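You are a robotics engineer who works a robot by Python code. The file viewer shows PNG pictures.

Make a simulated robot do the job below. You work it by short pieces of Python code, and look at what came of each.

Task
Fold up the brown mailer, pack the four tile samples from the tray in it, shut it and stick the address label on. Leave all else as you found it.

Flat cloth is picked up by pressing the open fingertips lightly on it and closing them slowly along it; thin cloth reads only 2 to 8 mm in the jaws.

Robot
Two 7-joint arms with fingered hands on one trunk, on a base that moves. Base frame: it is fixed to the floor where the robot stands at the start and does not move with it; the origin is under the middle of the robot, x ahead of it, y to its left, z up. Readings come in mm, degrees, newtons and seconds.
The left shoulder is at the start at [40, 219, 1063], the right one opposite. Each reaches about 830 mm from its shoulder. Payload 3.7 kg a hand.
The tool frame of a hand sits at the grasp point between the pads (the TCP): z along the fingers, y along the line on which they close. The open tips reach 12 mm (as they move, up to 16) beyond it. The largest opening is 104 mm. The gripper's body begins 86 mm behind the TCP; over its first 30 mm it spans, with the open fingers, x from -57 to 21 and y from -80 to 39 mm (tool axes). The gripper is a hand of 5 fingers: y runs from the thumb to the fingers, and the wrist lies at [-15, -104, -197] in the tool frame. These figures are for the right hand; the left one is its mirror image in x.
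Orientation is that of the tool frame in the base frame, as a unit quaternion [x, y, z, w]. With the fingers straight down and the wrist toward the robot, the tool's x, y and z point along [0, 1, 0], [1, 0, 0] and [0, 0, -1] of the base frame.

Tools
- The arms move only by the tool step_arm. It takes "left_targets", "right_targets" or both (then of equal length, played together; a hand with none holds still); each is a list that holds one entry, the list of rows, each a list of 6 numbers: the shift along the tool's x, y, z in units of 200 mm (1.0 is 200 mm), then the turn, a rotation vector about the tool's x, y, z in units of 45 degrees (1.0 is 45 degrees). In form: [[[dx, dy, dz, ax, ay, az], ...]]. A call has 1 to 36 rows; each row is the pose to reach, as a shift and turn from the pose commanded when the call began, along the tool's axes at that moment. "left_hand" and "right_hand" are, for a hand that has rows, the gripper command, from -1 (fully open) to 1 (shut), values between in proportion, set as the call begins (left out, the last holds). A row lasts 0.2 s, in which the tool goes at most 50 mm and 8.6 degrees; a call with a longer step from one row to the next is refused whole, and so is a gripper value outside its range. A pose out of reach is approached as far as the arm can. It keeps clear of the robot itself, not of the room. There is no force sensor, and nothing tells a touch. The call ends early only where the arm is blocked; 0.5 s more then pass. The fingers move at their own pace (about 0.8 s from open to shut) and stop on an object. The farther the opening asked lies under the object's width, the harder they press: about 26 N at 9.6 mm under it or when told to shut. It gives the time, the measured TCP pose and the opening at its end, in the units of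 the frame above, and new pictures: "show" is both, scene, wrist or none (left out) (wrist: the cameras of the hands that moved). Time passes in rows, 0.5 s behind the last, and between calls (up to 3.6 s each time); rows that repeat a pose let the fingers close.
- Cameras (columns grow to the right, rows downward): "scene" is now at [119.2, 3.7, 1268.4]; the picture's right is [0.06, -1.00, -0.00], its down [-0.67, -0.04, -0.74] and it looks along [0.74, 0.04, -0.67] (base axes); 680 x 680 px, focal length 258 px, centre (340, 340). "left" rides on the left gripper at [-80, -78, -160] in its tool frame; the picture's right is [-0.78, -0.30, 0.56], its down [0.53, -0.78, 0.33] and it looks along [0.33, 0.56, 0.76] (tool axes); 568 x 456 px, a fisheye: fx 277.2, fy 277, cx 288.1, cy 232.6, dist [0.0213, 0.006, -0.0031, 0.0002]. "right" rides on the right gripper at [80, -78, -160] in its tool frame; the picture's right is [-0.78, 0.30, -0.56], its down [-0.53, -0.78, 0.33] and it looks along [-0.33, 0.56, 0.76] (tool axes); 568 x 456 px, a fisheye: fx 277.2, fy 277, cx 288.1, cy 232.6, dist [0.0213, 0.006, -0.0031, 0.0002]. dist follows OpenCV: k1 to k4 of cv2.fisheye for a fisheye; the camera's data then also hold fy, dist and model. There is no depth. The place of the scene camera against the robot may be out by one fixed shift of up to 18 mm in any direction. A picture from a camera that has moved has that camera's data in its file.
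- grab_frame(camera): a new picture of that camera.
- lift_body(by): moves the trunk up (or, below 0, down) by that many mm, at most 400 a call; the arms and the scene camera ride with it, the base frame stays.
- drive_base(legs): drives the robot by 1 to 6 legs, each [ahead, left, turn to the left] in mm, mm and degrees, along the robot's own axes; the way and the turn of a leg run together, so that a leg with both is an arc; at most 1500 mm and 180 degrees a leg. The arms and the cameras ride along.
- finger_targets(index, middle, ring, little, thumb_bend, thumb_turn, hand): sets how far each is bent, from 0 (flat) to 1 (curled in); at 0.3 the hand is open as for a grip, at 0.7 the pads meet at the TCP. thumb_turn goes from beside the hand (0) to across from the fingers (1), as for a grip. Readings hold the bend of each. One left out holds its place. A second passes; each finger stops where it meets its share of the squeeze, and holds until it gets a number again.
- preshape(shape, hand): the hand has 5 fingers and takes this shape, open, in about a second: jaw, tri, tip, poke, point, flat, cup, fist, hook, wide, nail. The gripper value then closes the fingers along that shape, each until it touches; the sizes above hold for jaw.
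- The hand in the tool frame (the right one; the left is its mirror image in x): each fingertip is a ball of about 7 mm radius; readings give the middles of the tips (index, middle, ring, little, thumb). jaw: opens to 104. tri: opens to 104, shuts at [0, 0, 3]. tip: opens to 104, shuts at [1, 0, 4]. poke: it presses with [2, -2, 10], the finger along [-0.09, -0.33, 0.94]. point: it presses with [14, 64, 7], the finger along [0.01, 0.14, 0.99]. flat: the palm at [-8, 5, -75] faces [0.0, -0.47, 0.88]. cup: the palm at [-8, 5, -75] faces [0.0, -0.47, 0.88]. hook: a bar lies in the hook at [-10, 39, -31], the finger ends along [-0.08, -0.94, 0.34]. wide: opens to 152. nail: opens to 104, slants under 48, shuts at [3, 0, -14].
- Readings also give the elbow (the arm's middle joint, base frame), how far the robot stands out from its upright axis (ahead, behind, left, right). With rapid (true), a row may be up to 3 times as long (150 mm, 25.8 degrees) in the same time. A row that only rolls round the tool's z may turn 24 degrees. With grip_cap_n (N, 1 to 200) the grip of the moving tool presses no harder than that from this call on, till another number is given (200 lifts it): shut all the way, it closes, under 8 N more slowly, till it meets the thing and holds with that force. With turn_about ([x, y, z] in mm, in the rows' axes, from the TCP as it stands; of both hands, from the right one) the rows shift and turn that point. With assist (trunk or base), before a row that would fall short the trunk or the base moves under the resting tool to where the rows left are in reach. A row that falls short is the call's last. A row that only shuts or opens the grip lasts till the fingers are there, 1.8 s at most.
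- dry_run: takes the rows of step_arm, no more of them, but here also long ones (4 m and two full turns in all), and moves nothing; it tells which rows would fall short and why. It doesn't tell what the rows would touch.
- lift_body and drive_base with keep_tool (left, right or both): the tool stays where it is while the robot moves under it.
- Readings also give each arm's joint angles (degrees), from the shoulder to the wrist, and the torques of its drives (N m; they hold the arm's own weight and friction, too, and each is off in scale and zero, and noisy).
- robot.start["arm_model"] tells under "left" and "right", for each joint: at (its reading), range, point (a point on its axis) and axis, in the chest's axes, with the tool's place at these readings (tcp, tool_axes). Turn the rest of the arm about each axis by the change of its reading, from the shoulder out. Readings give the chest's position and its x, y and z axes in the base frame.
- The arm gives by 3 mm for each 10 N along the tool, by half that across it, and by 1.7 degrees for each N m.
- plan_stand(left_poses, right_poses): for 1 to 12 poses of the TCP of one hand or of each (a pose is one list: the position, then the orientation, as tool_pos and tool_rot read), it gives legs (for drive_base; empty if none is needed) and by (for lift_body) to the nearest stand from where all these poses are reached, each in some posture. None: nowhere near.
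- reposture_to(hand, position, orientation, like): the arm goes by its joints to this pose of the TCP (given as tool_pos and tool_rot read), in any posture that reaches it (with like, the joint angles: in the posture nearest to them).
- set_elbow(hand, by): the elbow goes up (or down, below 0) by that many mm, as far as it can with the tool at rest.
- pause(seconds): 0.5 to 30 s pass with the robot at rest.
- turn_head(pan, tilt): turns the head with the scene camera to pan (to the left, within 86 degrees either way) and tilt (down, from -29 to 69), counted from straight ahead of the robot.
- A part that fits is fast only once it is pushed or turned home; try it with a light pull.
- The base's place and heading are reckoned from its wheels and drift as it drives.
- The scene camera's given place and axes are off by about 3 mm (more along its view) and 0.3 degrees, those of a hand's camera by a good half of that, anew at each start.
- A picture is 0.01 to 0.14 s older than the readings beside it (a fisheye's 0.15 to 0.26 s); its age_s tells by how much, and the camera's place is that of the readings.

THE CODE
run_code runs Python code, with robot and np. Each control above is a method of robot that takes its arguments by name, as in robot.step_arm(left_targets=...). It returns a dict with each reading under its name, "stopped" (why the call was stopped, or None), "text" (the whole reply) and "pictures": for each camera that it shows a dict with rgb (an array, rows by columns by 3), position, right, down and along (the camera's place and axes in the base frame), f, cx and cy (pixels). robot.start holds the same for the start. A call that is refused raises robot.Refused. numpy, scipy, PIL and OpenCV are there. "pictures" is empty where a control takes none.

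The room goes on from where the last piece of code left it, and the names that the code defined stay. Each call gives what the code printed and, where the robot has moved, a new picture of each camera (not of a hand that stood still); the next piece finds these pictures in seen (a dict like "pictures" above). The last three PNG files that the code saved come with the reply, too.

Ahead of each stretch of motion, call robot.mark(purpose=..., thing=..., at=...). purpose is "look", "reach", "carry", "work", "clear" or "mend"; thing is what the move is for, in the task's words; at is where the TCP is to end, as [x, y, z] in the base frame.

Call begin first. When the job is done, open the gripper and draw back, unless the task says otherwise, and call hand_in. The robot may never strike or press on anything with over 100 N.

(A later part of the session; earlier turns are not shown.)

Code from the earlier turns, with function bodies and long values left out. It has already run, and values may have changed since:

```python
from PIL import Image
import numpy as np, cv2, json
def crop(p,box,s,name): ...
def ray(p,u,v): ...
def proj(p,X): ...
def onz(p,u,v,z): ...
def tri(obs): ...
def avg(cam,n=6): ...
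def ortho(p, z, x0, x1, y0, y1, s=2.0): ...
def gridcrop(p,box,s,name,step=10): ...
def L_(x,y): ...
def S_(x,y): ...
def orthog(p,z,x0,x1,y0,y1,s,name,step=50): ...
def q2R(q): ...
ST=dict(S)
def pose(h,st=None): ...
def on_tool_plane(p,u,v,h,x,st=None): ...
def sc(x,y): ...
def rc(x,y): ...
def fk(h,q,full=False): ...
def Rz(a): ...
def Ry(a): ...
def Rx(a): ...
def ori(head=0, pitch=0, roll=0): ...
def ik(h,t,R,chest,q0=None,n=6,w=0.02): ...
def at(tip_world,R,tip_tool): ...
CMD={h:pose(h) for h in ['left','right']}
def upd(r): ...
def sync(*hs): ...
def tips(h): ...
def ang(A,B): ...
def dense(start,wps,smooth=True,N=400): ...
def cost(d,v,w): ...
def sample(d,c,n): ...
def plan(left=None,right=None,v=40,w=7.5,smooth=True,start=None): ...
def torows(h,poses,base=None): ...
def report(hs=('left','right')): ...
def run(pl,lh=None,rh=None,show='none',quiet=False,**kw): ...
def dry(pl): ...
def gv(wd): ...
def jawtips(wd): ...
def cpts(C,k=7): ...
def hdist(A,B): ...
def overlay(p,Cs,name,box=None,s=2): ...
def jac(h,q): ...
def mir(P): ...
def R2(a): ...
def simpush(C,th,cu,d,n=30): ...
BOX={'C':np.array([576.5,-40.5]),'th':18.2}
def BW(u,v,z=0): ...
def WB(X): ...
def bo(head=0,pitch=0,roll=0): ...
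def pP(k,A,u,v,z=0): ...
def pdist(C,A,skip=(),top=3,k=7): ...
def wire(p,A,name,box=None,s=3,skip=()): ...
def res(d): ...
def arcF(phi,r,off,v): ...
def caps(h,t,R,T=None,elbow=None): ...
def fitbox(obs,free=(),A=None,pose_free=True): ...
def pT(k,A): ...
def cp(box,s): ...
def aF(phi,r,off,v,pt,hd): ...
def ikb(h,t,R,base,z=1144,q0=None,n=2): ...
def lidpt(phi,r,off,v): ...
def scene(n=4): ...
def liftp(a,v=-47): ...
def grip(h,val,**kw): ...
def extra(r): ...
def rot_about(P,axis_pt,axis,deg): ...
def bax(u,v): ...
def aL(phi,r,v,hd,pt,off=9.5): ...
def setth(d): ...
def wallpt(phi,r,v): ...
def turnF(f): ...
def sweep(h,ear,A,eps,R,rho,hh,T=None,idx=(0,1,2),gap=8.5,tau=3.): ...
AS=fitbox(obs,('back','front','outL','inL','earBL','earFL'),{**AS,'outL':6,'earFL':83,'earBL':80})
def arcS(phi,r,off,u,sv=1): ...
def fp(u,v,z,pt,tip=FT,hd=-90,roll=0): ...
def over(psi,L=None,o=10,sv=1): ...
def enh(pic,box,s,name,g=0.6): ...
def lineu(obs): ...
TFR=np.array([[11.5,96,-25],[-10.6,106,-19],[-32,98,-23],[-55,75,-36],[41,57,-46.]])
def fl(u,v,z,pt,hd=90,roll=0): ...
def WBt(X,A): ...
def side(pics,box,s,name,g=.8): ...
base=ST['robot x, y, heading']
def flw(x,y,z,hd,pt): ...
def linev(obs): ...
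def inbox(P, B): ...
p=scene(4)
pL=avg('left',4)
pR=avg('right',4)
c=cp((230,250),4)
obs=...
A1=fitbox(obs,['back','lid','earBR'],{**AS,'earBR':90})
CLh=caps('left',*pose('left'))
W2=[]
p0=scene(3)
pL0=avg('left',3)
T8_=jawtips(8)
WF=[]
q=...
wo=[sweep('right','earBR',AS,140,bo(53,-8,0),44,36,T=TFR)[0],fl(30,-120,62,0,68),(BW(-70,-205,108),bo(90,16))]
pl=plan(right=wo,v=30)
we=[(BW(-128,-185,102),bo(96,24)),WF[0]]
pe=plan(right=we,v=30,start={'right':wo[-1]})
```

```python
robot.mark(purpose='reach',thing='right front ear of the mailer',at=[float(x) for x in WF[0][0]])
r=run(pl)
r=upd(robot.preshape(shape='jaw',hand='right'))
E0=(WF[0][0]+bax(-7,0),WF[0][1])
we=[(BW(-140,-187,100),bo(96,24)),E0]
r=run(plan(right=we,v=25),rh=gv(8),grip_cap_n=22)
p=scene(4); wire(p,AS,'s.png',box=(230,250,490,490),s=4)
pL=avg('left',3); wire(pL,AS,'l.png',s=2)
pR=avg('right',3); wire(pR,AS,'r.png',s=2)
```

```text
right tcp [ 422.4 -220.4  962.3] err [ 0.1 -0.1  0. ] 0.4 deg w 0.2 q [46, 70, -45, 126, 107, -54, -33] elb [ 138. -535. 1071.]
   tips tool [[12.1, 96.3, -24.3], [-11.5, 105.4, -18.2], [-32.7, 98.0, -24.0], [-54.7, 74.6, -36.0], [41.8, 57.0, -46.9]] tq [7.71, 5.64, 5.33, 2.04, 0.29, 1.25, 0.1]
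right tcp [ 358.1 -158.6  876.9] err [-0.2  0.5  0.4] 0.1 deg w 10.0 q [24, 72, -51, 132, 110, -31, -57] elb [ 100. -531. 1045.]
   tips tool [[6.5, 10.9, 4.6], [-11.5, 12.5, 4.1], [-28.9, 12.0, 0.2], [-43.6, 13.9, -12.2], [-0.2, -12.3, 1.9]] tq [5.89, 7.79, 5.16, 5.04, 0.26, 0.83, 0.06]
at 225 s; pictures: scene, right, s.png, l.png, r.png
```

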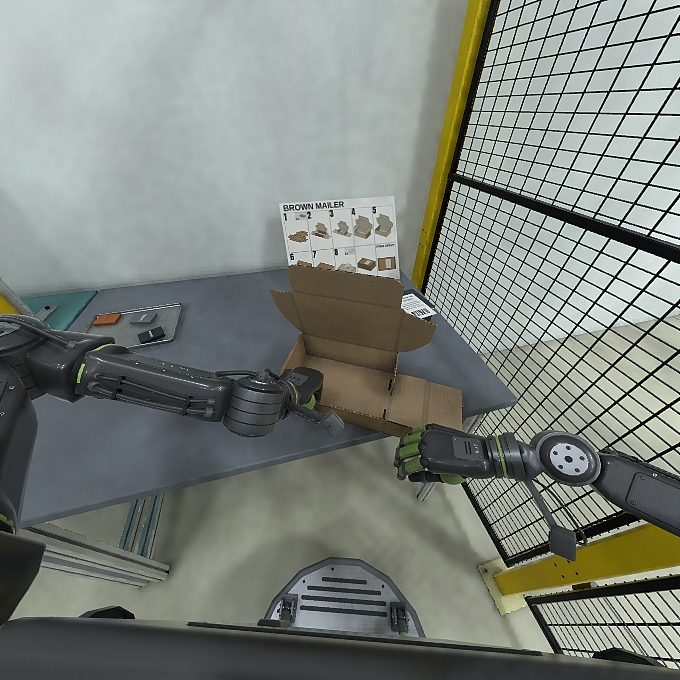

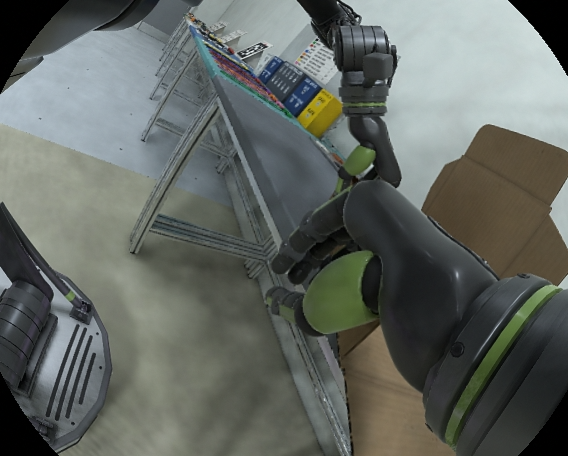

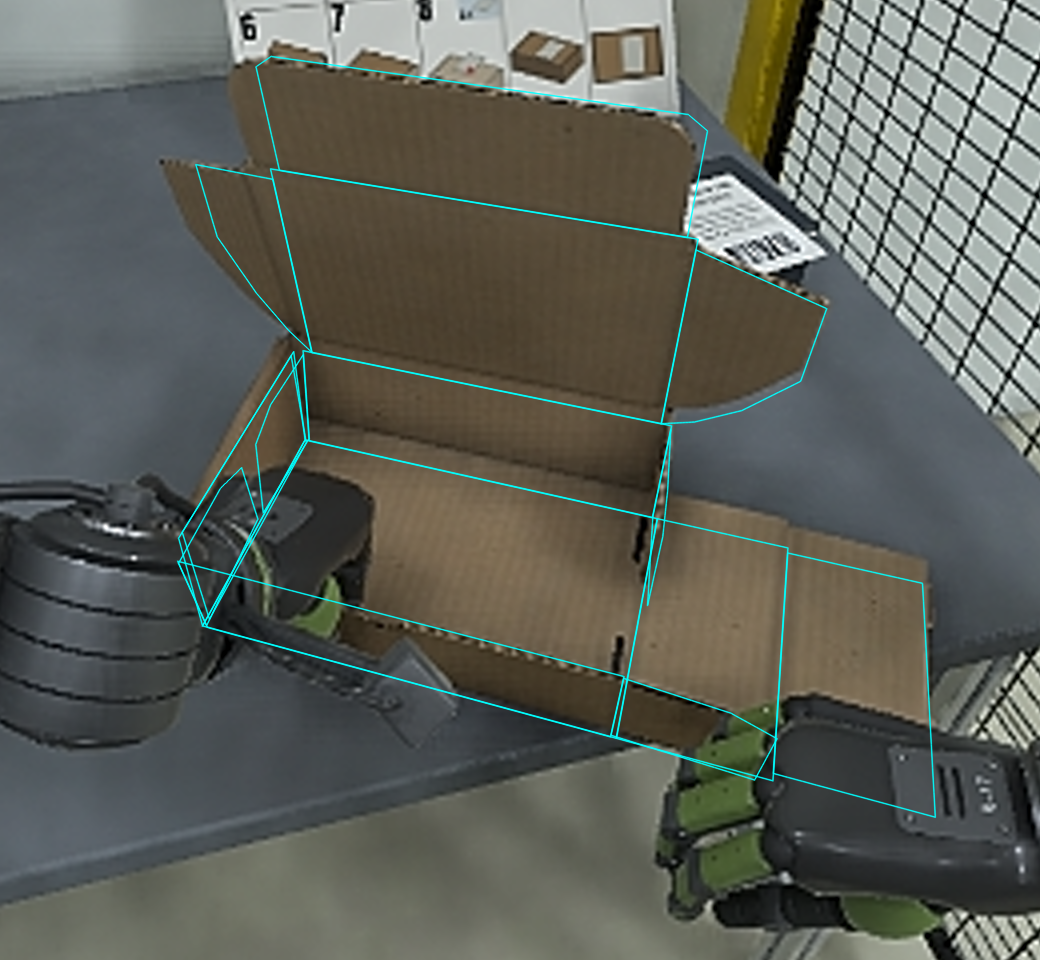

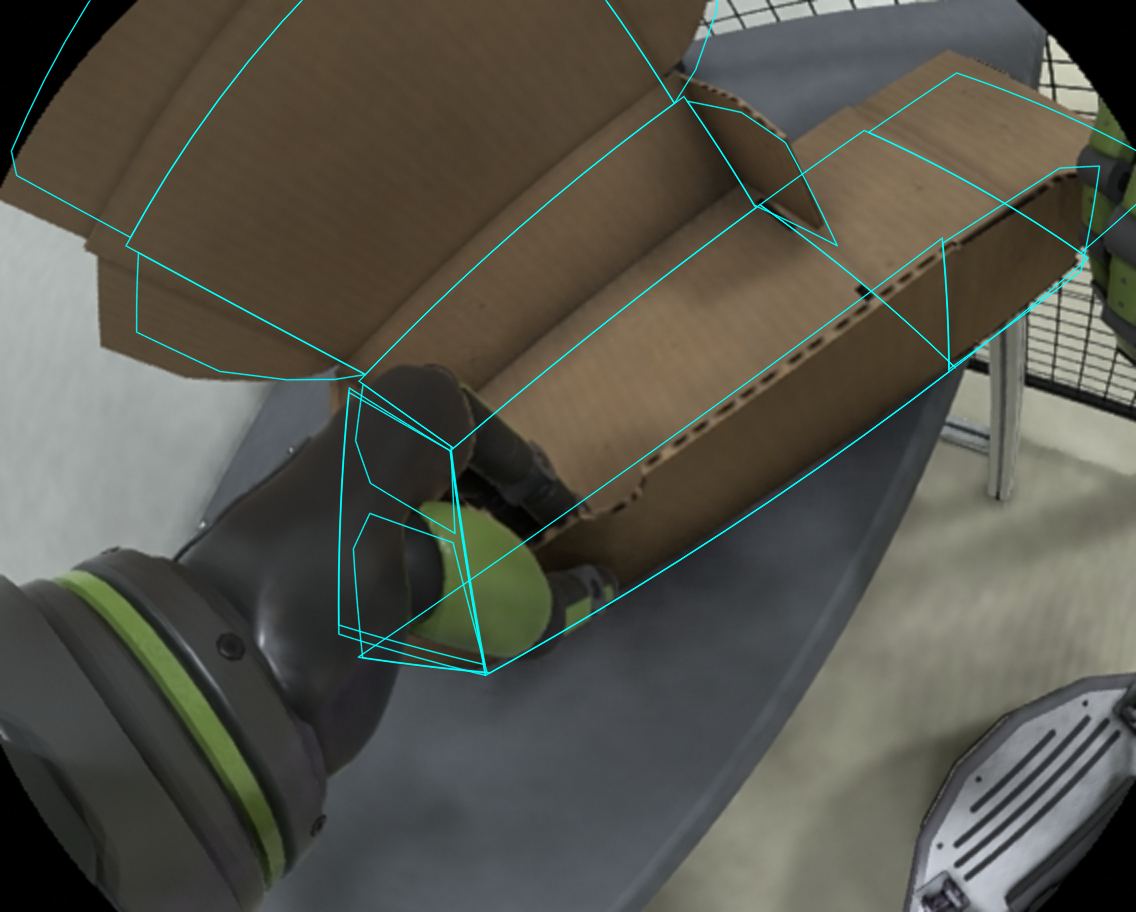

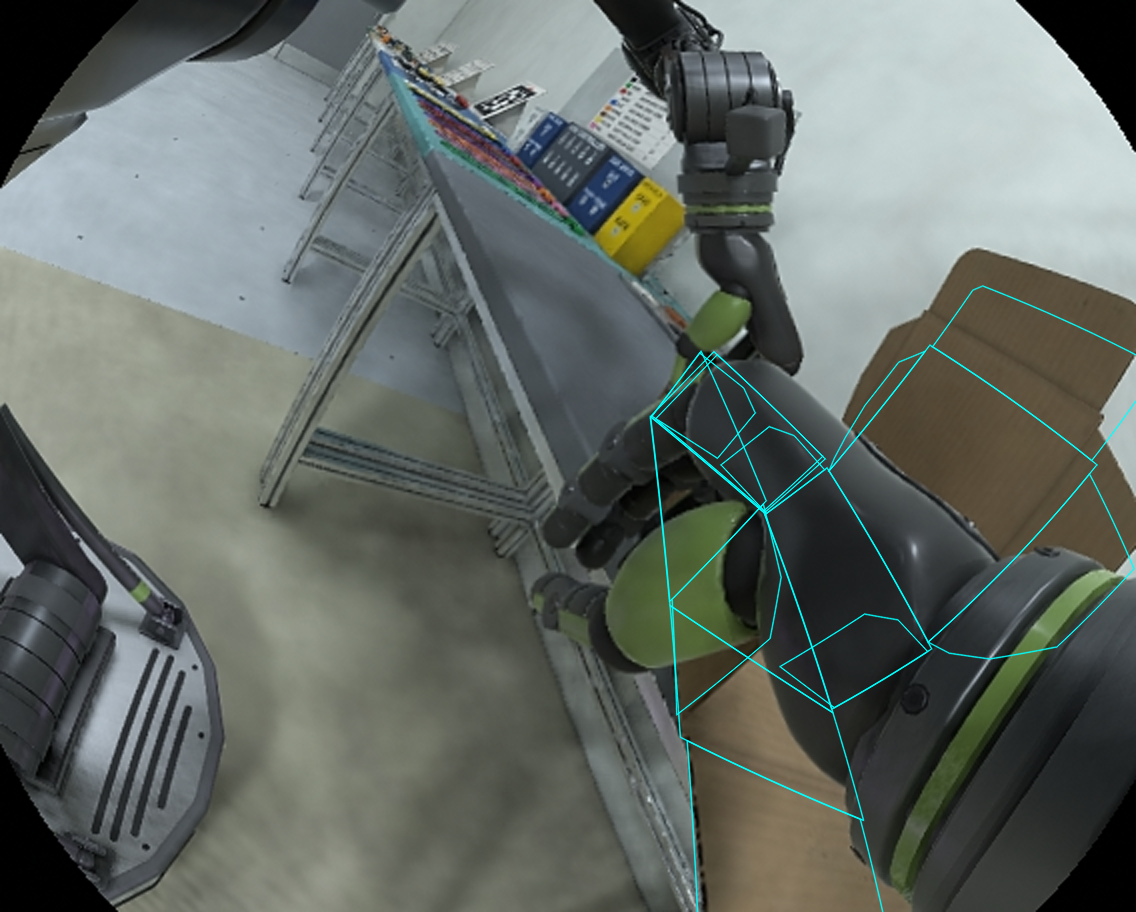

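```python
c=cp((230,250),4); c2=cp((0,0),2)
obs=[(p,c(928,559),'inR',(72,-272)),(pL,c2(950,50),'inR',(72,-272)),(p,c(640,540),'base',(40,-113.5)),(p,c(787,520),'outR',(76,-194.5)),(pL,c2(850,105),'outR',(76,-194.5)),(p,c(303,422),'base',(76,110)),
 (p,c(668,408),'back',(151,-113)),(pL,c2(678,70),'back',(151,-113)),(p,c(686,236),'lid',(299,-107)),(p,c(250,164),'lid',(299,107)),(pL,c2(86,246),'lid',(299,109)),(pL,c2(822,231),'earBR',(78,-188)),(p,c(645,580),'earBR',(78,-188)),
 (pL,c2(960,243),'front',(-147,-115)),(pL,c2(958,372),'base',(-77,-115,-1.2)),(p,c(622,676),'front',(-147,-115)),(pL,c2(642,466),'front',(-149,-15)),(pR,c2(918,313),'lid',(299,109)),(pR,c2(1103,420),'lid',(299,-109))]
A1=fitbox(obs,['front','back','lid','earBR','tilt','dz'],AS)
wire(p,A1,'s.png',box=(230,250,490,490),s=4); wire(pL,A1,'l.png',s=2)
print(WB(tips('left')).round(1), WB(pP('base',A1,-76,0)), WB(pP('base',A1,76,0)))
```

```text
C [566.5 -60. ] th -23.7 {'back': 83.3, 'lid': 17.8, 'front': 83.4, 'earBR': 89.0, 'earBL': 90, 'earFR': -2.2, 'earFL': 90, 'wingR': 2.5, 'wingL': -21.1, 'tuck': 0.8, 'tilt': -4.7, 'outL': 90, 'inL': 178, 'dz': 17.7} res [ 0.2  2.1  0.4 -0.4  1.1  2.3  0.9  2.8  2.   1.1  2.5  0.8  0.9  0.6
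 -5.6  0.3  1.9  1.2  0.6  0.9 -3.1  1.8  0.5  0.5 -1.   3.2 -1.2 -0.6
 -2.7 -1.4  0.1  2.3  1.5 -0.1  4.5  1.3 -0.1  1. ]
[[-72.8  29.4  30.9]
 [-72.4  43.6  30.4]
 [-72.1  61.2  34.3]
 [-74.8  76.8  45.7]
 [-84.   35.5  28.9]] [-7.54878041e+01  5.72521677e-15  5.26874872e+00] [ 7.60000000e+01 -1.37043762e-14  1.77365155e+01]
at 225 s; pictures: s.png, l.png
```

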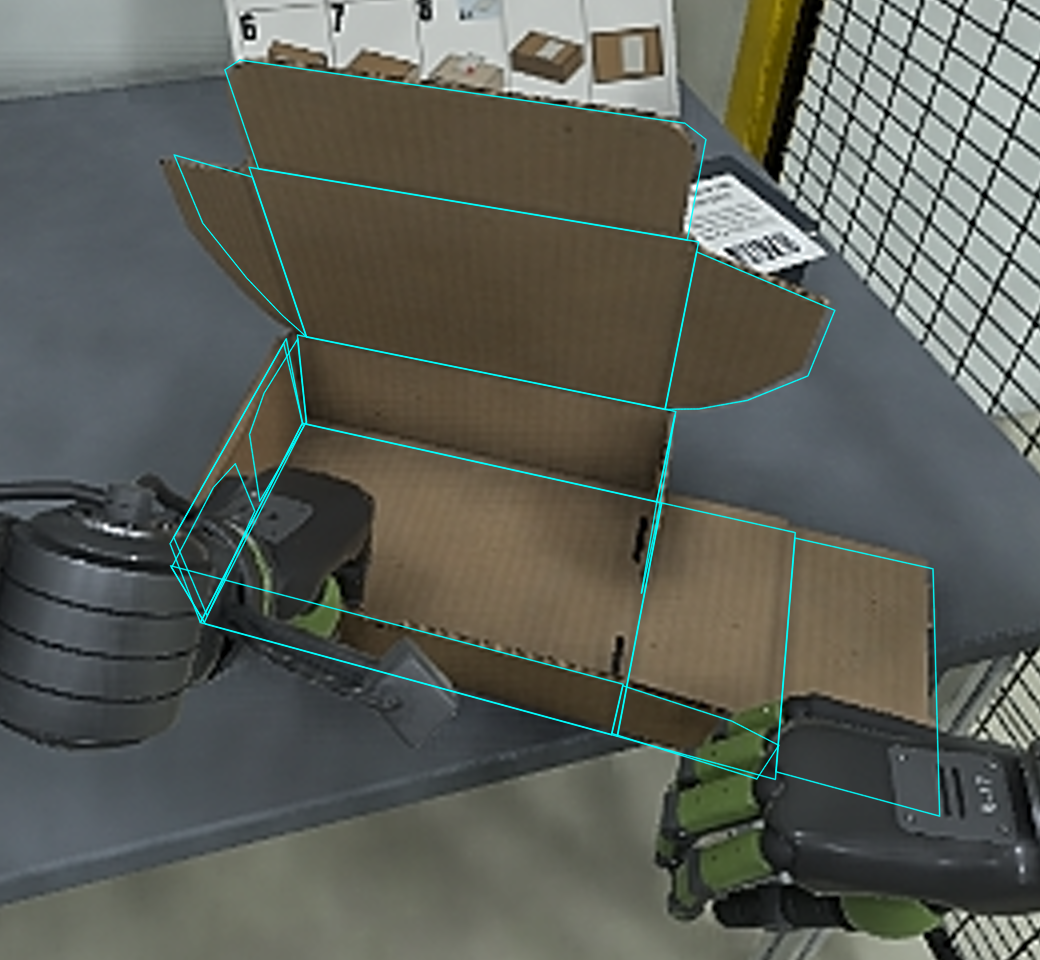

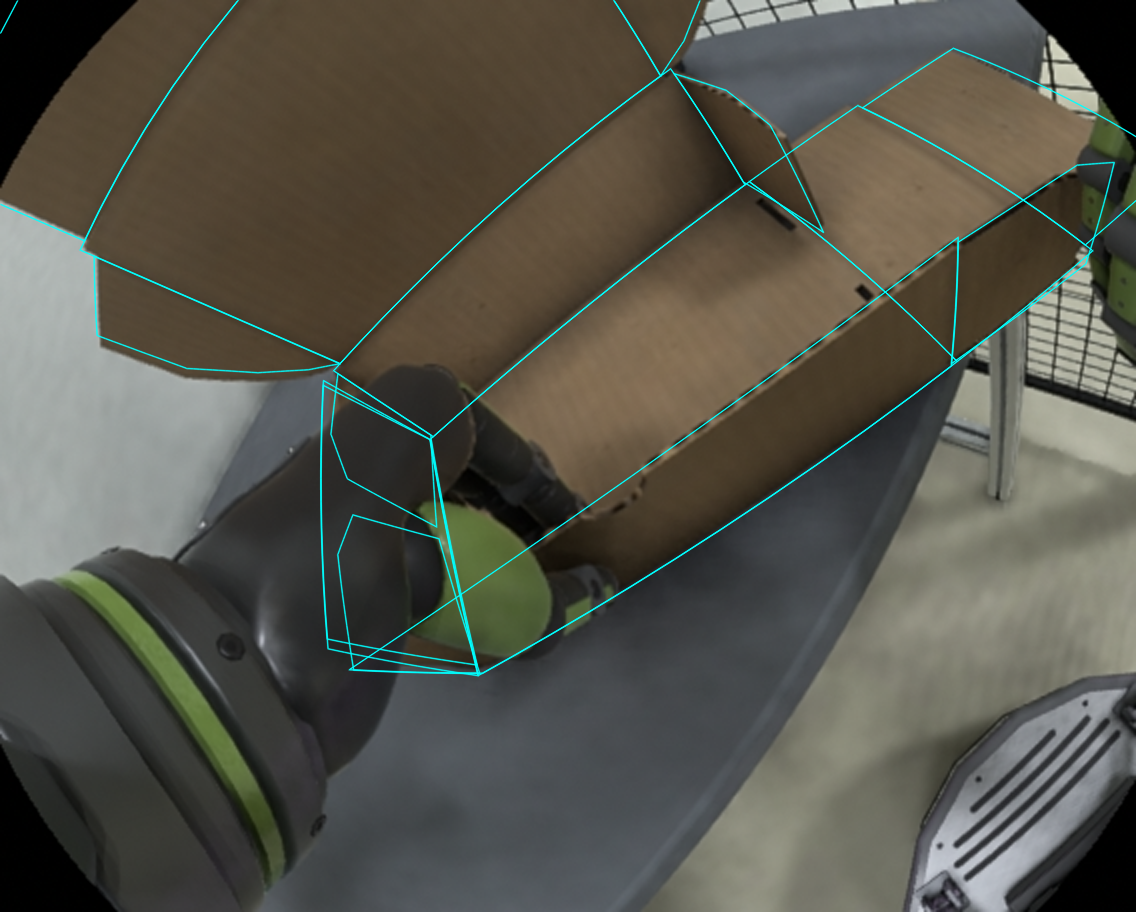

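```python
BOX['C']=BOX['C']+bax(4,0)[:2]; AS.update(front=88,back=84,lid=17,earBR=89)
t,R=CMD['left']; GL=(t+bax(6,0),bo(0,3))
WF=[]
for eps,hd,pt,ro,rho,hh,gap in [(-2,94,28,0,50,42,12),(20,92,31,0,50,42,9),(50,90,35,0,48,40,9),(90,93,40,3,45,40,9),(125,98,36,8,48,42,9),(150,101,32,11,50,44,9),(173,102,30,12,50,45,9)]:
    (t,R),A2=sweep('right','earFR',AS,eps,bo(hd,pt,ro),rho,hh,T=T8_,gap=gap,idx=(0,1,2,3)); WF.append((t,R))
robot.mark(purpose='work',thing='right front ear of the mailer',at=[float(x) for x in WF[-1][0]])
r=run(plan(left=[GL],right=WF[:1],v=10))
p0=scene(3)
r=run(plan(right=WF[1:4],v=20)); report(['left'])
p=scene(4); A2={**AS,'earFR':90}; wire(p,A2,'s.png',box=(230,250,490,490),s=4); wire(p0,AS,'s0.png',box=(230,250,490,490),s=3)
pL=avg('left',3); wire(pL,A2,'l.png',s=2)
```

```text
left tcp [514.9  -1.  888.1] err [-0.7 -0.3  9.8] 0.9 deg w 0.0 q [91, 40, -106, 131, 39, -73, 89] elb [ 454.  345. 1145.]
   tips tool [[-3.1, 3.2, 3.2], [11.3, 3.2, 4.4], [28.3, 3.7, -0.1], [44.0, 2.6, -12.1], [2.4, -9.3, 2.3]] tq [3.56, 0.1, 0.67, -2.29, 0.98, -0.34, 0.08]
right tcp [ 377.2 -167.1  879.7] err [-1.4  0.6  0.3] 0.3 deg w 6.9 q [26, 70, -50, 129, 112, -33, -58] elb [ 109. -531. 1042.]
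   tips tool [[6.5, 10.9, 4.6], [-11.5, 12.5, 4.1], [-28.9, 12.0, 0.2], [-43.6, 13.9, -12.2], [-0.4, -12.3, 3.2]] tq [6.16, 6.74, 5.42, 4.3, 0.4, 0.94, -0.03]
right tcp [ 475.1 -168.1  893.4] err [0.  0.6 1.7] 0.1 deg w 6.6 q [29, 54, -44, 108, 128, -43, -71] elb [ 160. -496.  979.]
   tips tool [[6.5, 10.9, 4.6], [-11.3, 10.2, 4.5], [-28.9, 12.0, 0.2], [-42.3, 14.0, -12.4], [-0.4, -12.3, 3.2]] tq [8.47, 6.38, 5.99, 5.77, 0.54, 0.81, 0.05]
left tcp [516.   -2.8 888. ] err [ 0.4 -2.1  9.7] 0.9 deg w 0.0 q [91, 40, -106, 131, 38, -73, 89] elb [ 454.  345. 1145.]
   tips tool [[-3.0, 4.0, 3.5], [10.8, 3.7, 3.8], [28.3, 3.7, -0.1], [43.1, 0.8, -12.3], [1.5, -8.0, 1.9]] tq [2.8, 0.32, 0.04, -0.99, 1.41, -0.4, -0.06]
at 228 s; pictures: scene, right, left, s.png, s0.png, l.png
```

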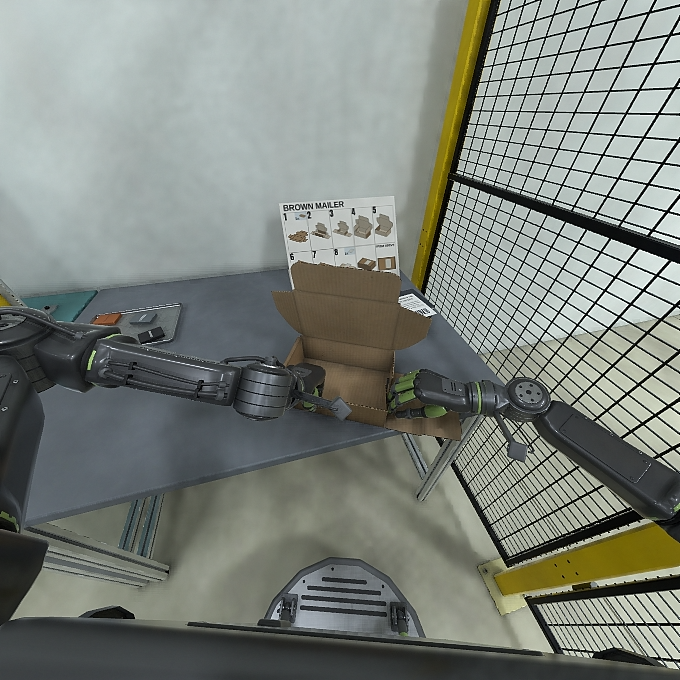

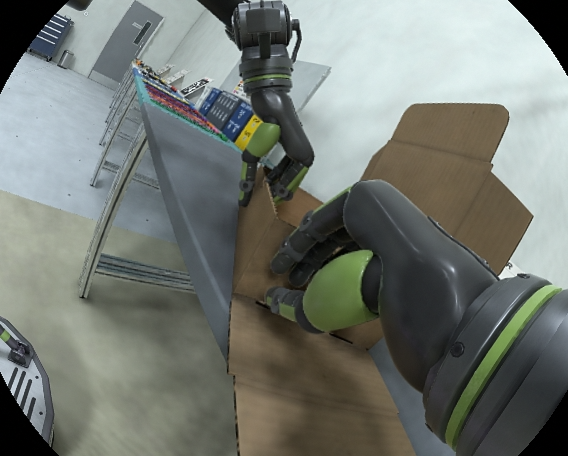

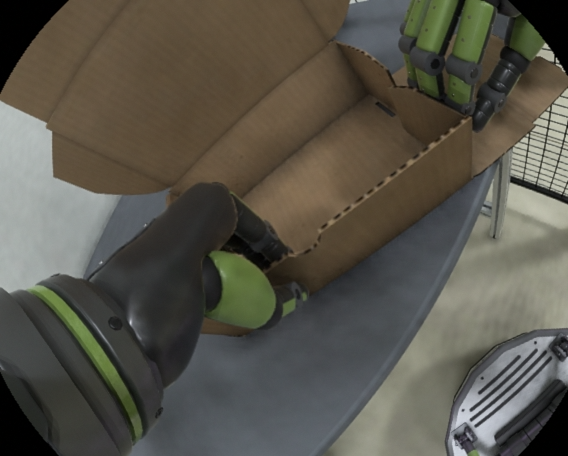

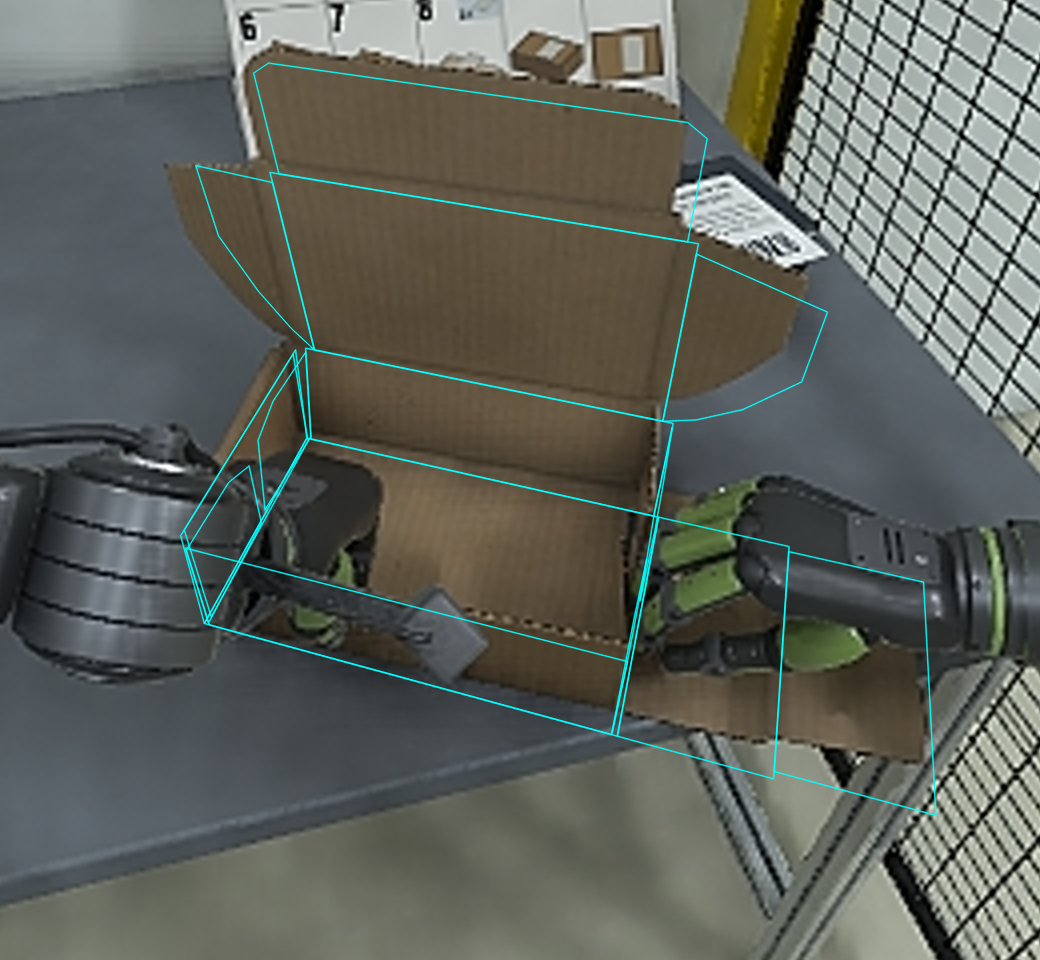

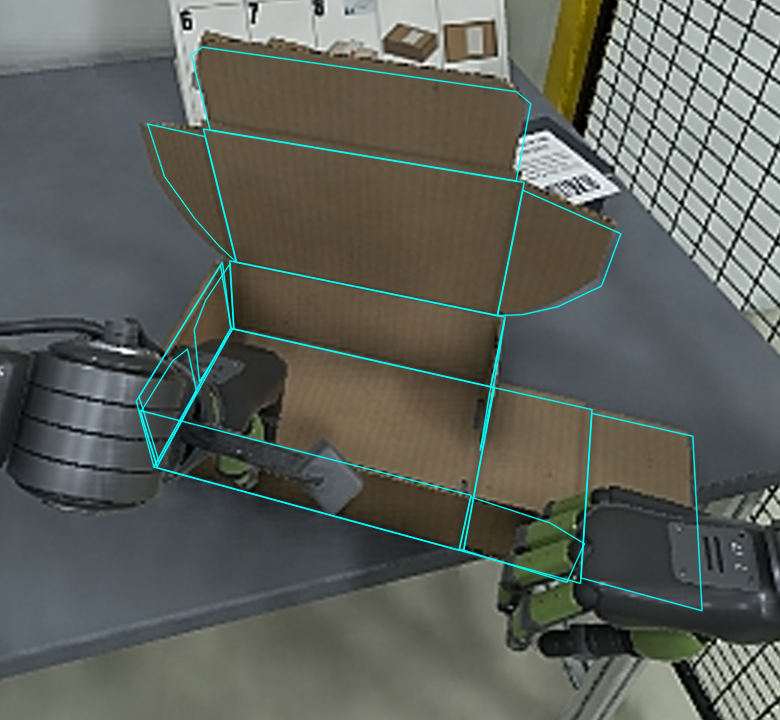

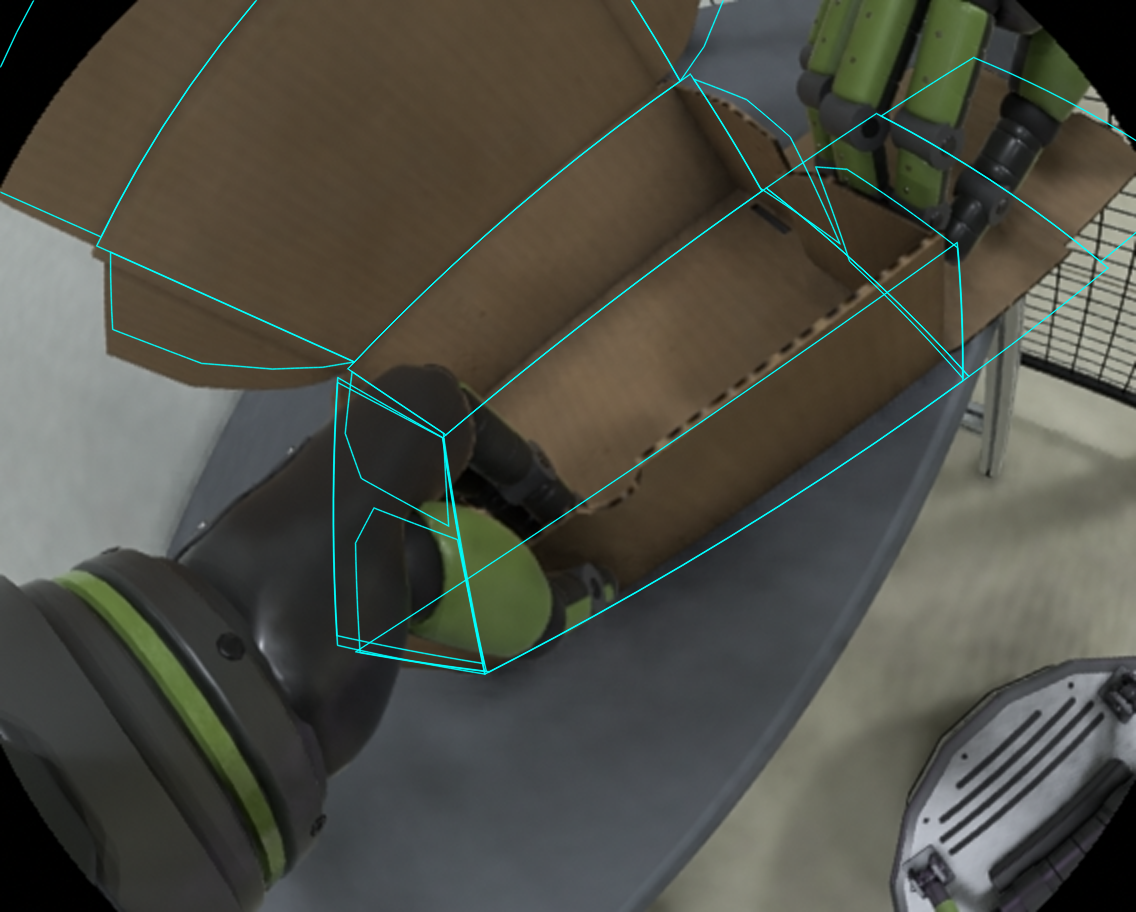

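```python
pR=avg('right',3)
obs=[(p,c(922,761),'inR',(-72,-272)),(p,c(780,741),'outR',(-76,-194.5)),(p,c(622,706),'base',(-77,-116,-1.2)),(pL,c2(945,352),'base',(-77,-116,-1.2)),(pL,c2(942,236),'front',(-149,-116)),(p,c(630,643),'front',(-149,-116)),(pL,c2(770,218),'base',(40,-113.5)),
     (p,c(658,403),'back',(151,-113)),(pL,c2(672,83),'back',(151,-113)),(p,c(676,213),'lid',(299,-107)),(p,c(255,160),'lid',(299,107)),(pL,c2(642,458),'front',(-149,-15)),(pR,(229,374),'outR',(-76,-194.5)),(pR,(232,293),'base',(-77,-116,-1.2)),(pL,c2(812,256),'earFR',(-78,-188))]
A1=fitbox(obs,['front','back','lid','earFR'],{**AS,'earFR':90}); AS.update(A1)
print(WB(tips('right')).round(1))
CLh=caps('left',*pose('left')); WF=[]
for eps,hd,pt,ro,rho,hh,gap in [(105,92,39,5,46,41,9),(125,96,36,8,48,42,9),(150,100,32,11,50,44,9),(173,101,30,12,50,45,9)]:
    (t,R),A2=sweep('right','earFR',AS,eps,bo(hd,pt,ro),rho,hh,T=T8_,gap=gap,idx=(0,1,2,3)); WF.append((t,R))
    C=caps('right',t,R,T8_); print(round(eps),WB(t).round(),hdist(C,CLh),pdist(C,A2,top=3))
```

```text
C [578.2 -60.2] th -20.5 {'back': 91.3, 'lid': 4.4, 'front': 82.7, 'earBR': 89, 'earBL': 90, 'earFR': 96.0, 'earFL': 90, 'wingR': 2.5, 'wingL': -21.1, 'tuck': 0.8, 'tilt': 0, 'outL': 90, 'inL': 178} res [ 1.3  2.6 -2.7  0.9 -1.5  2.1 -1.   3.3  0.4 -3.9  0.4  1.9  0.6  0.3
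 -0.8  2.9 -2.1  0.7  1.4  0.8  1.9  0.4  2.5 -0.9  1.9 -3.8  0.1  0.5
 -1.9 -2.1]
[[ -65.1 -125.8   42.9]
 [ -47.3 -126.5   41.6]
 [ -29.5 -128.    45.2]
 [ -15.6 -134.6   55.4]
 [ -59.  -144.5   28.7]]
105 [ -33. -125.   43.] (118.6, 'p0', 'palm') [(-6.5, 'earBR', 'f3'), (-1.0, 'earFR', 'f0'), (24.8, 'outR', 'th')]
125 [ -31. -107.   44.] (99.9, 'p0', 'palm') [(-1.0, 'earFR', 'f0'), (9.8, 'earBR', 'f3'), (26.1, 'base', 'th')]
150 [-42. -87.  45.] (76.7, 'p0', 'palm') [(-1.0, 'earFR', 'f0'), (19.3, 'earBR', 'thenar'), (24.9, 'wingR', 'wrist')]
173 [-59. -77.  44.] (63.7, 'p2', 'p0') [(-1.0, 'earFR', 'f0'), (7.5, 'front', 'f0'), (26.9, 'base', 'th')]
at 228 s; pictures: none, as the robot has not moved
```

```python
WF=[]
for eps,hd,pt,ro,rho,hh,gap in [(115,92,38,6,36,41,9),(132,96,35,9,44,42,9),(152,100,32,11,49,44,9),(173,101,30,12,50,45,9)]:
    (t,R),A2=sweep('right','earFR',AS,eps,bo(hd,pt,ro),rho,hh,T=T8_,gap=gap,idx=(0,1,2,3)); WF.append((t,R))
    C=caps('right',t,R,T8_); print(round(eps),WB(t).round(),hdist(C,CLh),pdist(C,A2,top=3))
r=run(plan(right=WF,v=16)); report(['left'])
p=scene(4); A2={**AS,'earFR':173}; wire(p,A2,'s.png',box=(230,250,490,490),s=4)
pL=avg('left',3); wire(pL,A2,'l.png',s=2)
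```

```text
115 [ -41. -120.   42.] (113.2, 'p0', 'palm') [(-6.3, 'earBR', 'f3'), (-1.0, 'earFR', 'f0'), (23.6, 'outR', 'th')]
132 [ -37. -104.   44.] (95.7, 'p0', 'palm') [(-1.0, 'earFR', 'f0'), (13.2, 'earBR', 'f3'), (25.6, 'base', 'th')]
152 [-43. -87.  45.] (76.2, 'p0', 'palm') [(-1.0, 'earFR', 'f0'), (20.6, 'earBR', 'thenar'), (23.4, 'front', 'f0')]
173 [-59. -77.  44.] (63.7, 'p2', 'p0') [(-1.0, 'earFR', 'f0'), (7.5, 'front', 'f0'), (26.9, 'base', 'th')]
right tcp [ 497.  -110.8  898.2] err [ 1.2  1.1 -0.3] 0.2 deg w 5.9 q [50, 41, -57, 96, 119, -57, -53] elb [ 256. -458.  989.]
   tips tool [[6.5, 10.9, 4.6], [-11.2, 11.4, 3.7], [-28.9, 12.0, 0.2], [-42.7, 14.4, -11.7], [-0.4, -12.3, 3.2]] tq [10.41, 2.85, 5.93, 5.43, 0.81, 0.56, 0.0]
left tcp [515.5  -2.6 887.8] err [-0.1 -1.9  9.5] 0.9 deg w 0.0 q [91, 40, -106, 131, 38, -73, 89] elb [ 454.  341. 1143.]
   tips tool [[-3.0, 4.0, 3.5], [11.7, 3.4, 4.1], [28.5, 1.5, 0.1], [43.1, 0.8, -12.3], [0.8, -8.2, 2.6]] tq [3.33, 1.08, 0.17, -1.66, 1.1, -0.55, -0.05]
at 230 s; pictures: scene, right, s.png, l.png
```

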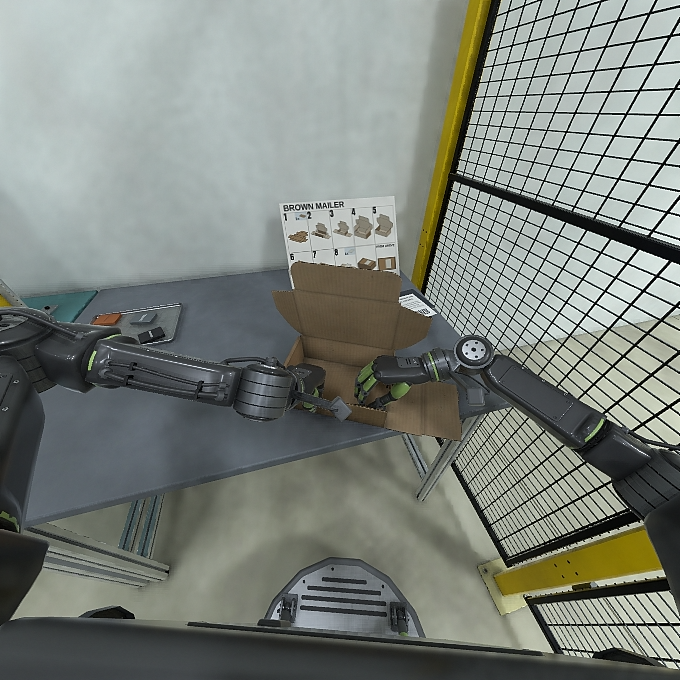

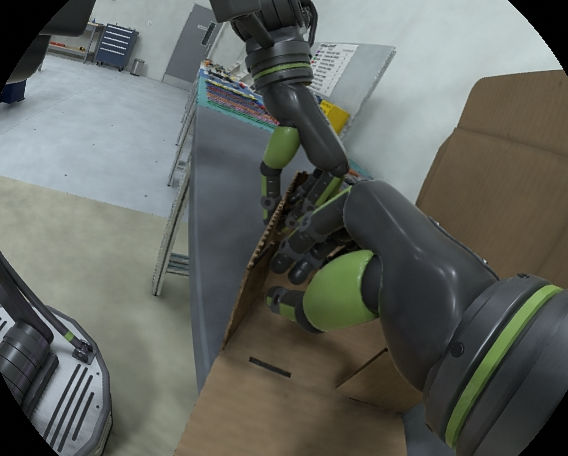

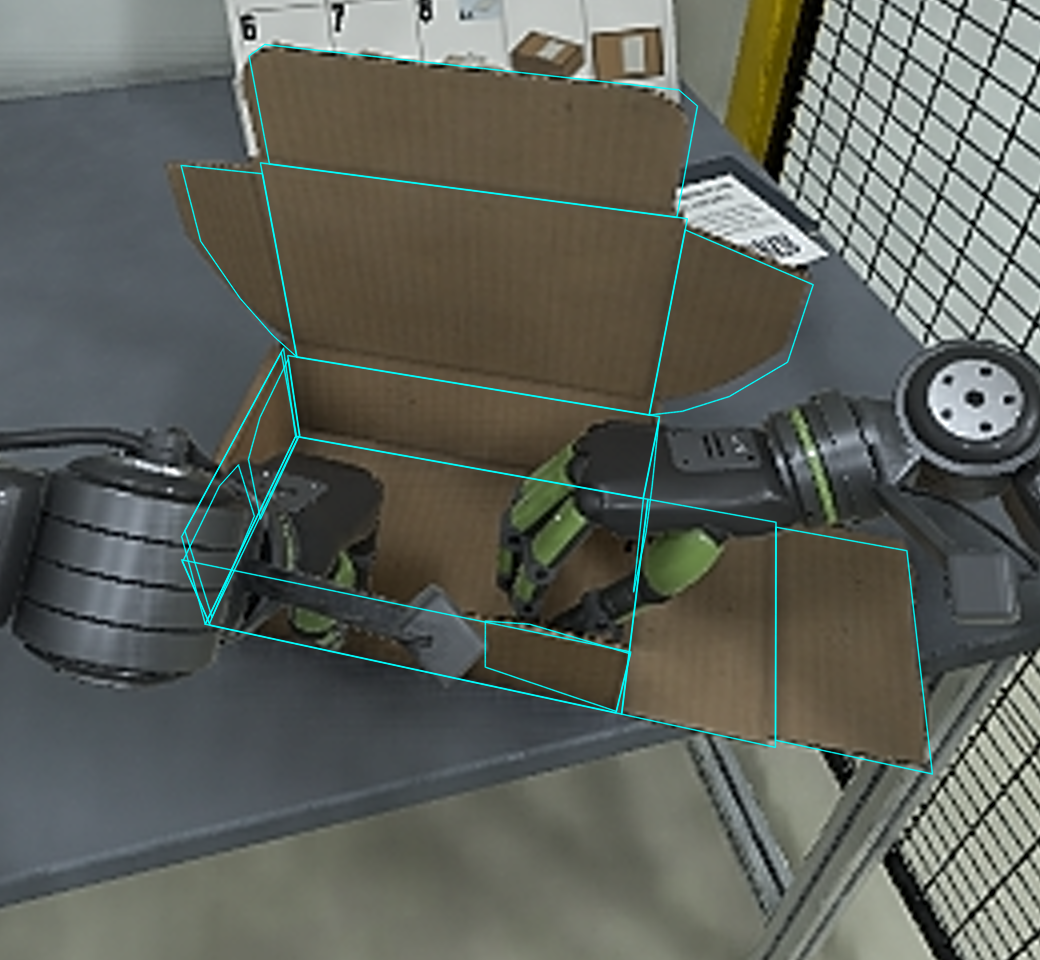

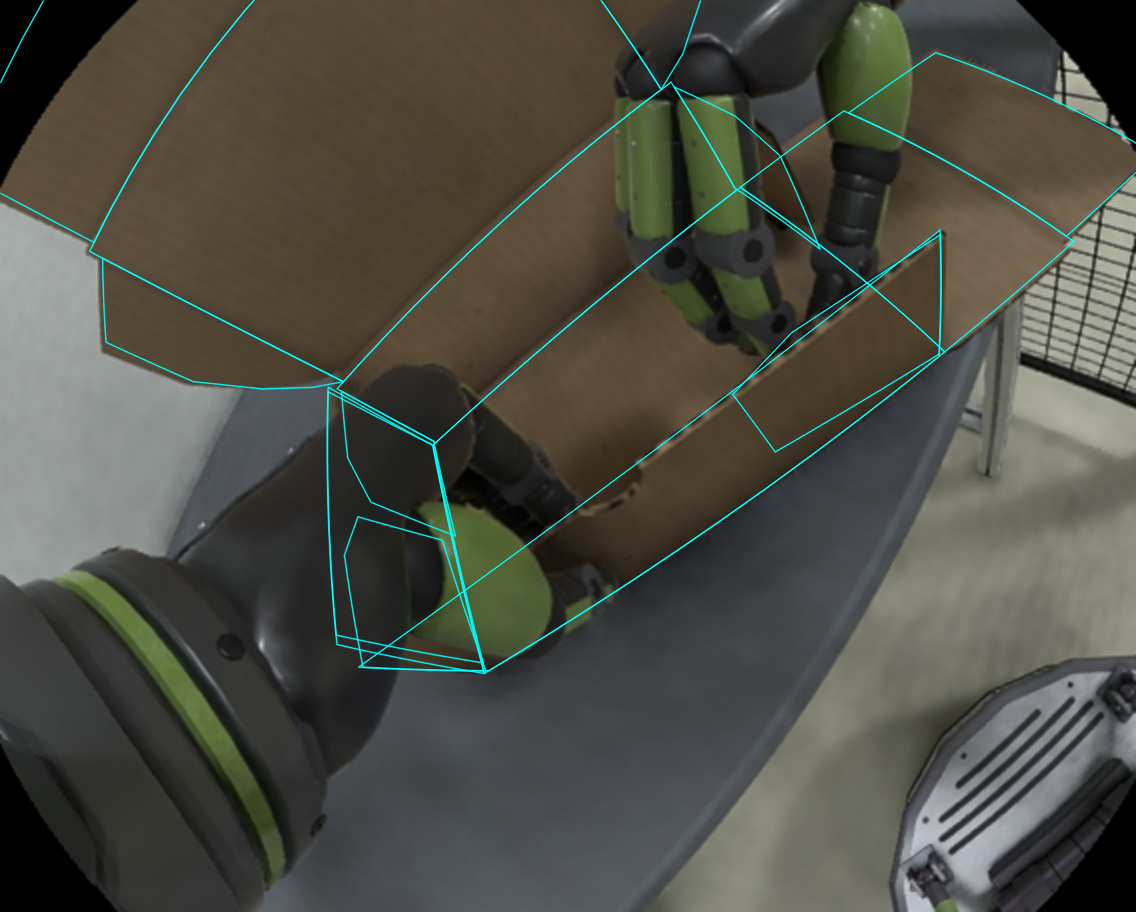

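```python
AS.update(back=85,lid=11,earFR=86,earBR=89)
T44=jawtips(44); THR=np.array([0,-30,3.3]); FTR=np.array([-2.7,28.9,4.5])
def tp(u,v,z,pt,hd=90,tip=THR):
    R=bo(hd,pt,0); return (at(BW(u,v,z),R,tip),R)
wo=[sweep('right','earFR',AS,140,bo(98,33,9),46,54,T=T8_,gap=9,idx=(0,1,2,3))[0],(BW(-42,-122,92),bo(94,36,4)),(BW(-46,-175,98),bo(90,42))]
wi=[tp(-50,-285,30,48),tp(-52,-298,-12,50),tp(-52,-275,-24,50),tp(-50,-252,-22,50)]
q=np.array(ST['right_joint angles'])
for t,R in wo+wi:
    q,e,mg,el,wr=ikb('right',t,R,base,q0=q,n=1); C=caps('right',t,R,T44,elbow=el)
    print(WB(t).round(),q.round(),round(e,1),wr.round(),el.round(),pdist(C,AS,top=3))
p1=plan(right=wo,v=25); p2=plan(right=wi,v=30,start={'right':wo[-1]})
d=dry({'right':p1['right']+p2['right']})
print([pdist(caps('right',t,R,T44),AS,top=1)[0] for t,R in p2['right']])
```

```text
[-40. -97.  56.] [ 35.  35. -33.  96. 107. -69. -51.] 0.0 [ 496. -334. 1015.] [ 228. -426.  937.] [(-9.0, 'earFR', 'th'), (26.1, 'outR', 'th'), (26.2, 'base', 'th')]
[ -42. -122.   92.] [ 30.  38. -24. 105. 107. -67. -49.] 0.0 [ 460. -358. 1043.] [ 200. -440.  934.] [(14.0, 'earFR', 'th'), (39.9, 'front', 'f0'), (44.0, 'earBR', 'f2')]
[ -46. -175.   98.] [ 17.  39.  -7. 109. 111. -69. -57.] 0.0 [ 415. -410. 1029.] [ 147. -439.  913.] [(38.5, 'earFR', 'f1'), (53.6, 'front', 'f0'), (57.5, 'earBR', 'f2')]
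[ -50. -267.   55.] [  5.  40.   7.  97. 123. -82. -75.] 0.0 [ 376. -501.  963.] [  96. -436.  905.] [(21.1, 'inR', 'th'), (76.2, 'outR', 'f1'), (113.6, 'earFR', 'f1')]
[ -52. -281.   13.] [  3.  38.   6.  90. 124. -85. -83.] 0.0 [ 369. -515.  914.] [  89. -428.  898.] [(15.8, 'inR', 'th'), (58.6, 'outR', 'f1'), (128.5, 'earFR', 'f1')]
[ -52. -258.    1.] [  3.  36.   4.  90. 122. -83. -84.] 0.0 [ 377. -494.  902.] [  94. -417.  890.] [(10.5, 'inR', 'th'), (32.7, 'outR', 'f1'), (105.7, 'earFR', 'f1')]
[ -50. -235.    3.] [  4.  34.   2.  92. 120. -80. -82.] 0.0 [ 387. -473.  904.] [ 101. -410.  884.] [(-3.6, 'inR', 'th'), (16.7, 'outR', 'f1'), (82.6, 'earFR', 'f1')]
16 rows; every row is in reach
right fingertips at the last pose, as now bent (base frame): [[447.0, -251.0, 864.0], [463.0, -256.0, 865.0], [478.0, -265.0, 867.0], [489.0, -278.0, 877.0], [447.0, -267.0, 847.0]]
[(46.0, 'earFR', 'f1'), (59.2, 'inR', 'th'), (49.1, 'inR', 'th'), (33.9, 'inR', 'th'), (16.2, 'inR', 'th'), (11.1, 'inR', 'th'), (13.1, 'inR', 'f1'), (4.2, 'inR', 'th'), (-3.6, 'inR', 'th')]
at 230 s; pictures: scene
```

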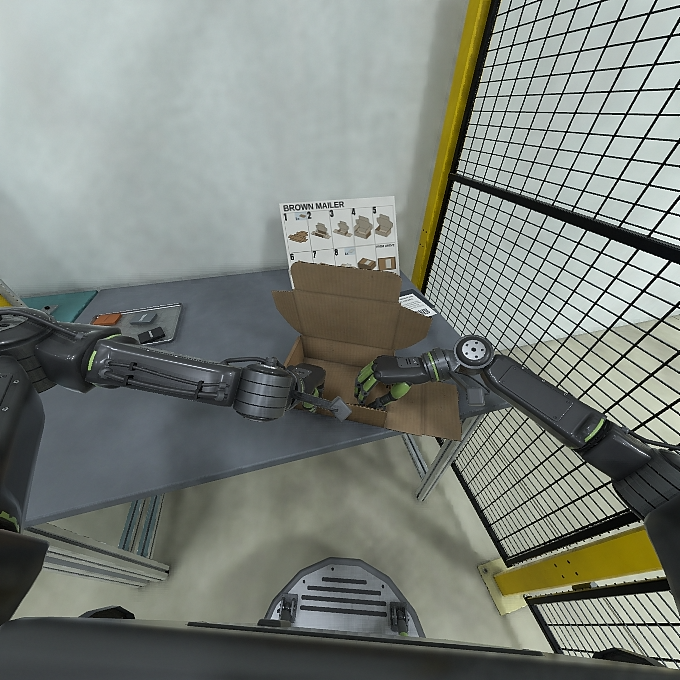

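```python
robot.mark(purpose='reach',thing='right side wall of the mailer',at=[float(x) for x in wi[-1][0]])
r=run(p1); r=run(p2,rh=gv(44))
print(WB(tips('right')).round(1))
p=scene(4); wire(p,AS,'s.png',box=(230,250,530,500),s=3)
pL=avg('left',3); wire(pL,AS,'l.png',s=2)
pR=avg('right',3); Image.fromarray(pR['rgb']).resize((1136,912),Image.BICUBIC).save('r.png')
```

```text
right tcp [ 474.1 -207.6  951.9] err [ 0.2  0.4 -0.4] 0.5 deg w 6.7 q [30, 60, -36, 110, 135, -48, -72] elb [ 140. -512. 1011.]
   tips tool [[6.5, 10.9, 4.6], [-11.2, 11.4, 3.7], [-28.9, 12.0, 0.2], [-42.7, 14.4, -11.7], [-0.4, -12.3, 3.2]] tq [8.45, 6.79, 5.76, 3.74, 0.54, 0.53, 0.07]
right tcp [ 449.8 -263.8  857.5] err [ 0.7 -0.7  0.1] 0.3 deg w 42.8 q [8, 51, -19, 94, 140, -65, -94] elb [  93. -477.  941.]
   tips tool [[6.0, 29.4, 3.9], [-11.2, 29.0, 3.4], [-27.6, 30.3, -0.2], [-43.4, 31.0, -11.8], [-0.3, -29.6, 3.1]] tq [6.82, 8.95, 5.7, 5.63, 0.77, 0.11, 0.09]
[[ -54.9 -213.8   23.2]
 [ -37.7 -214.5   23.2]
 [ -21.4 -216.5   26.6]
 [  -5.6 -225.    34.5]
 [ -48.8 -252.3  -21.5]]
at 234 s; pictures: scene, right, s.png, l.png, r.png
```

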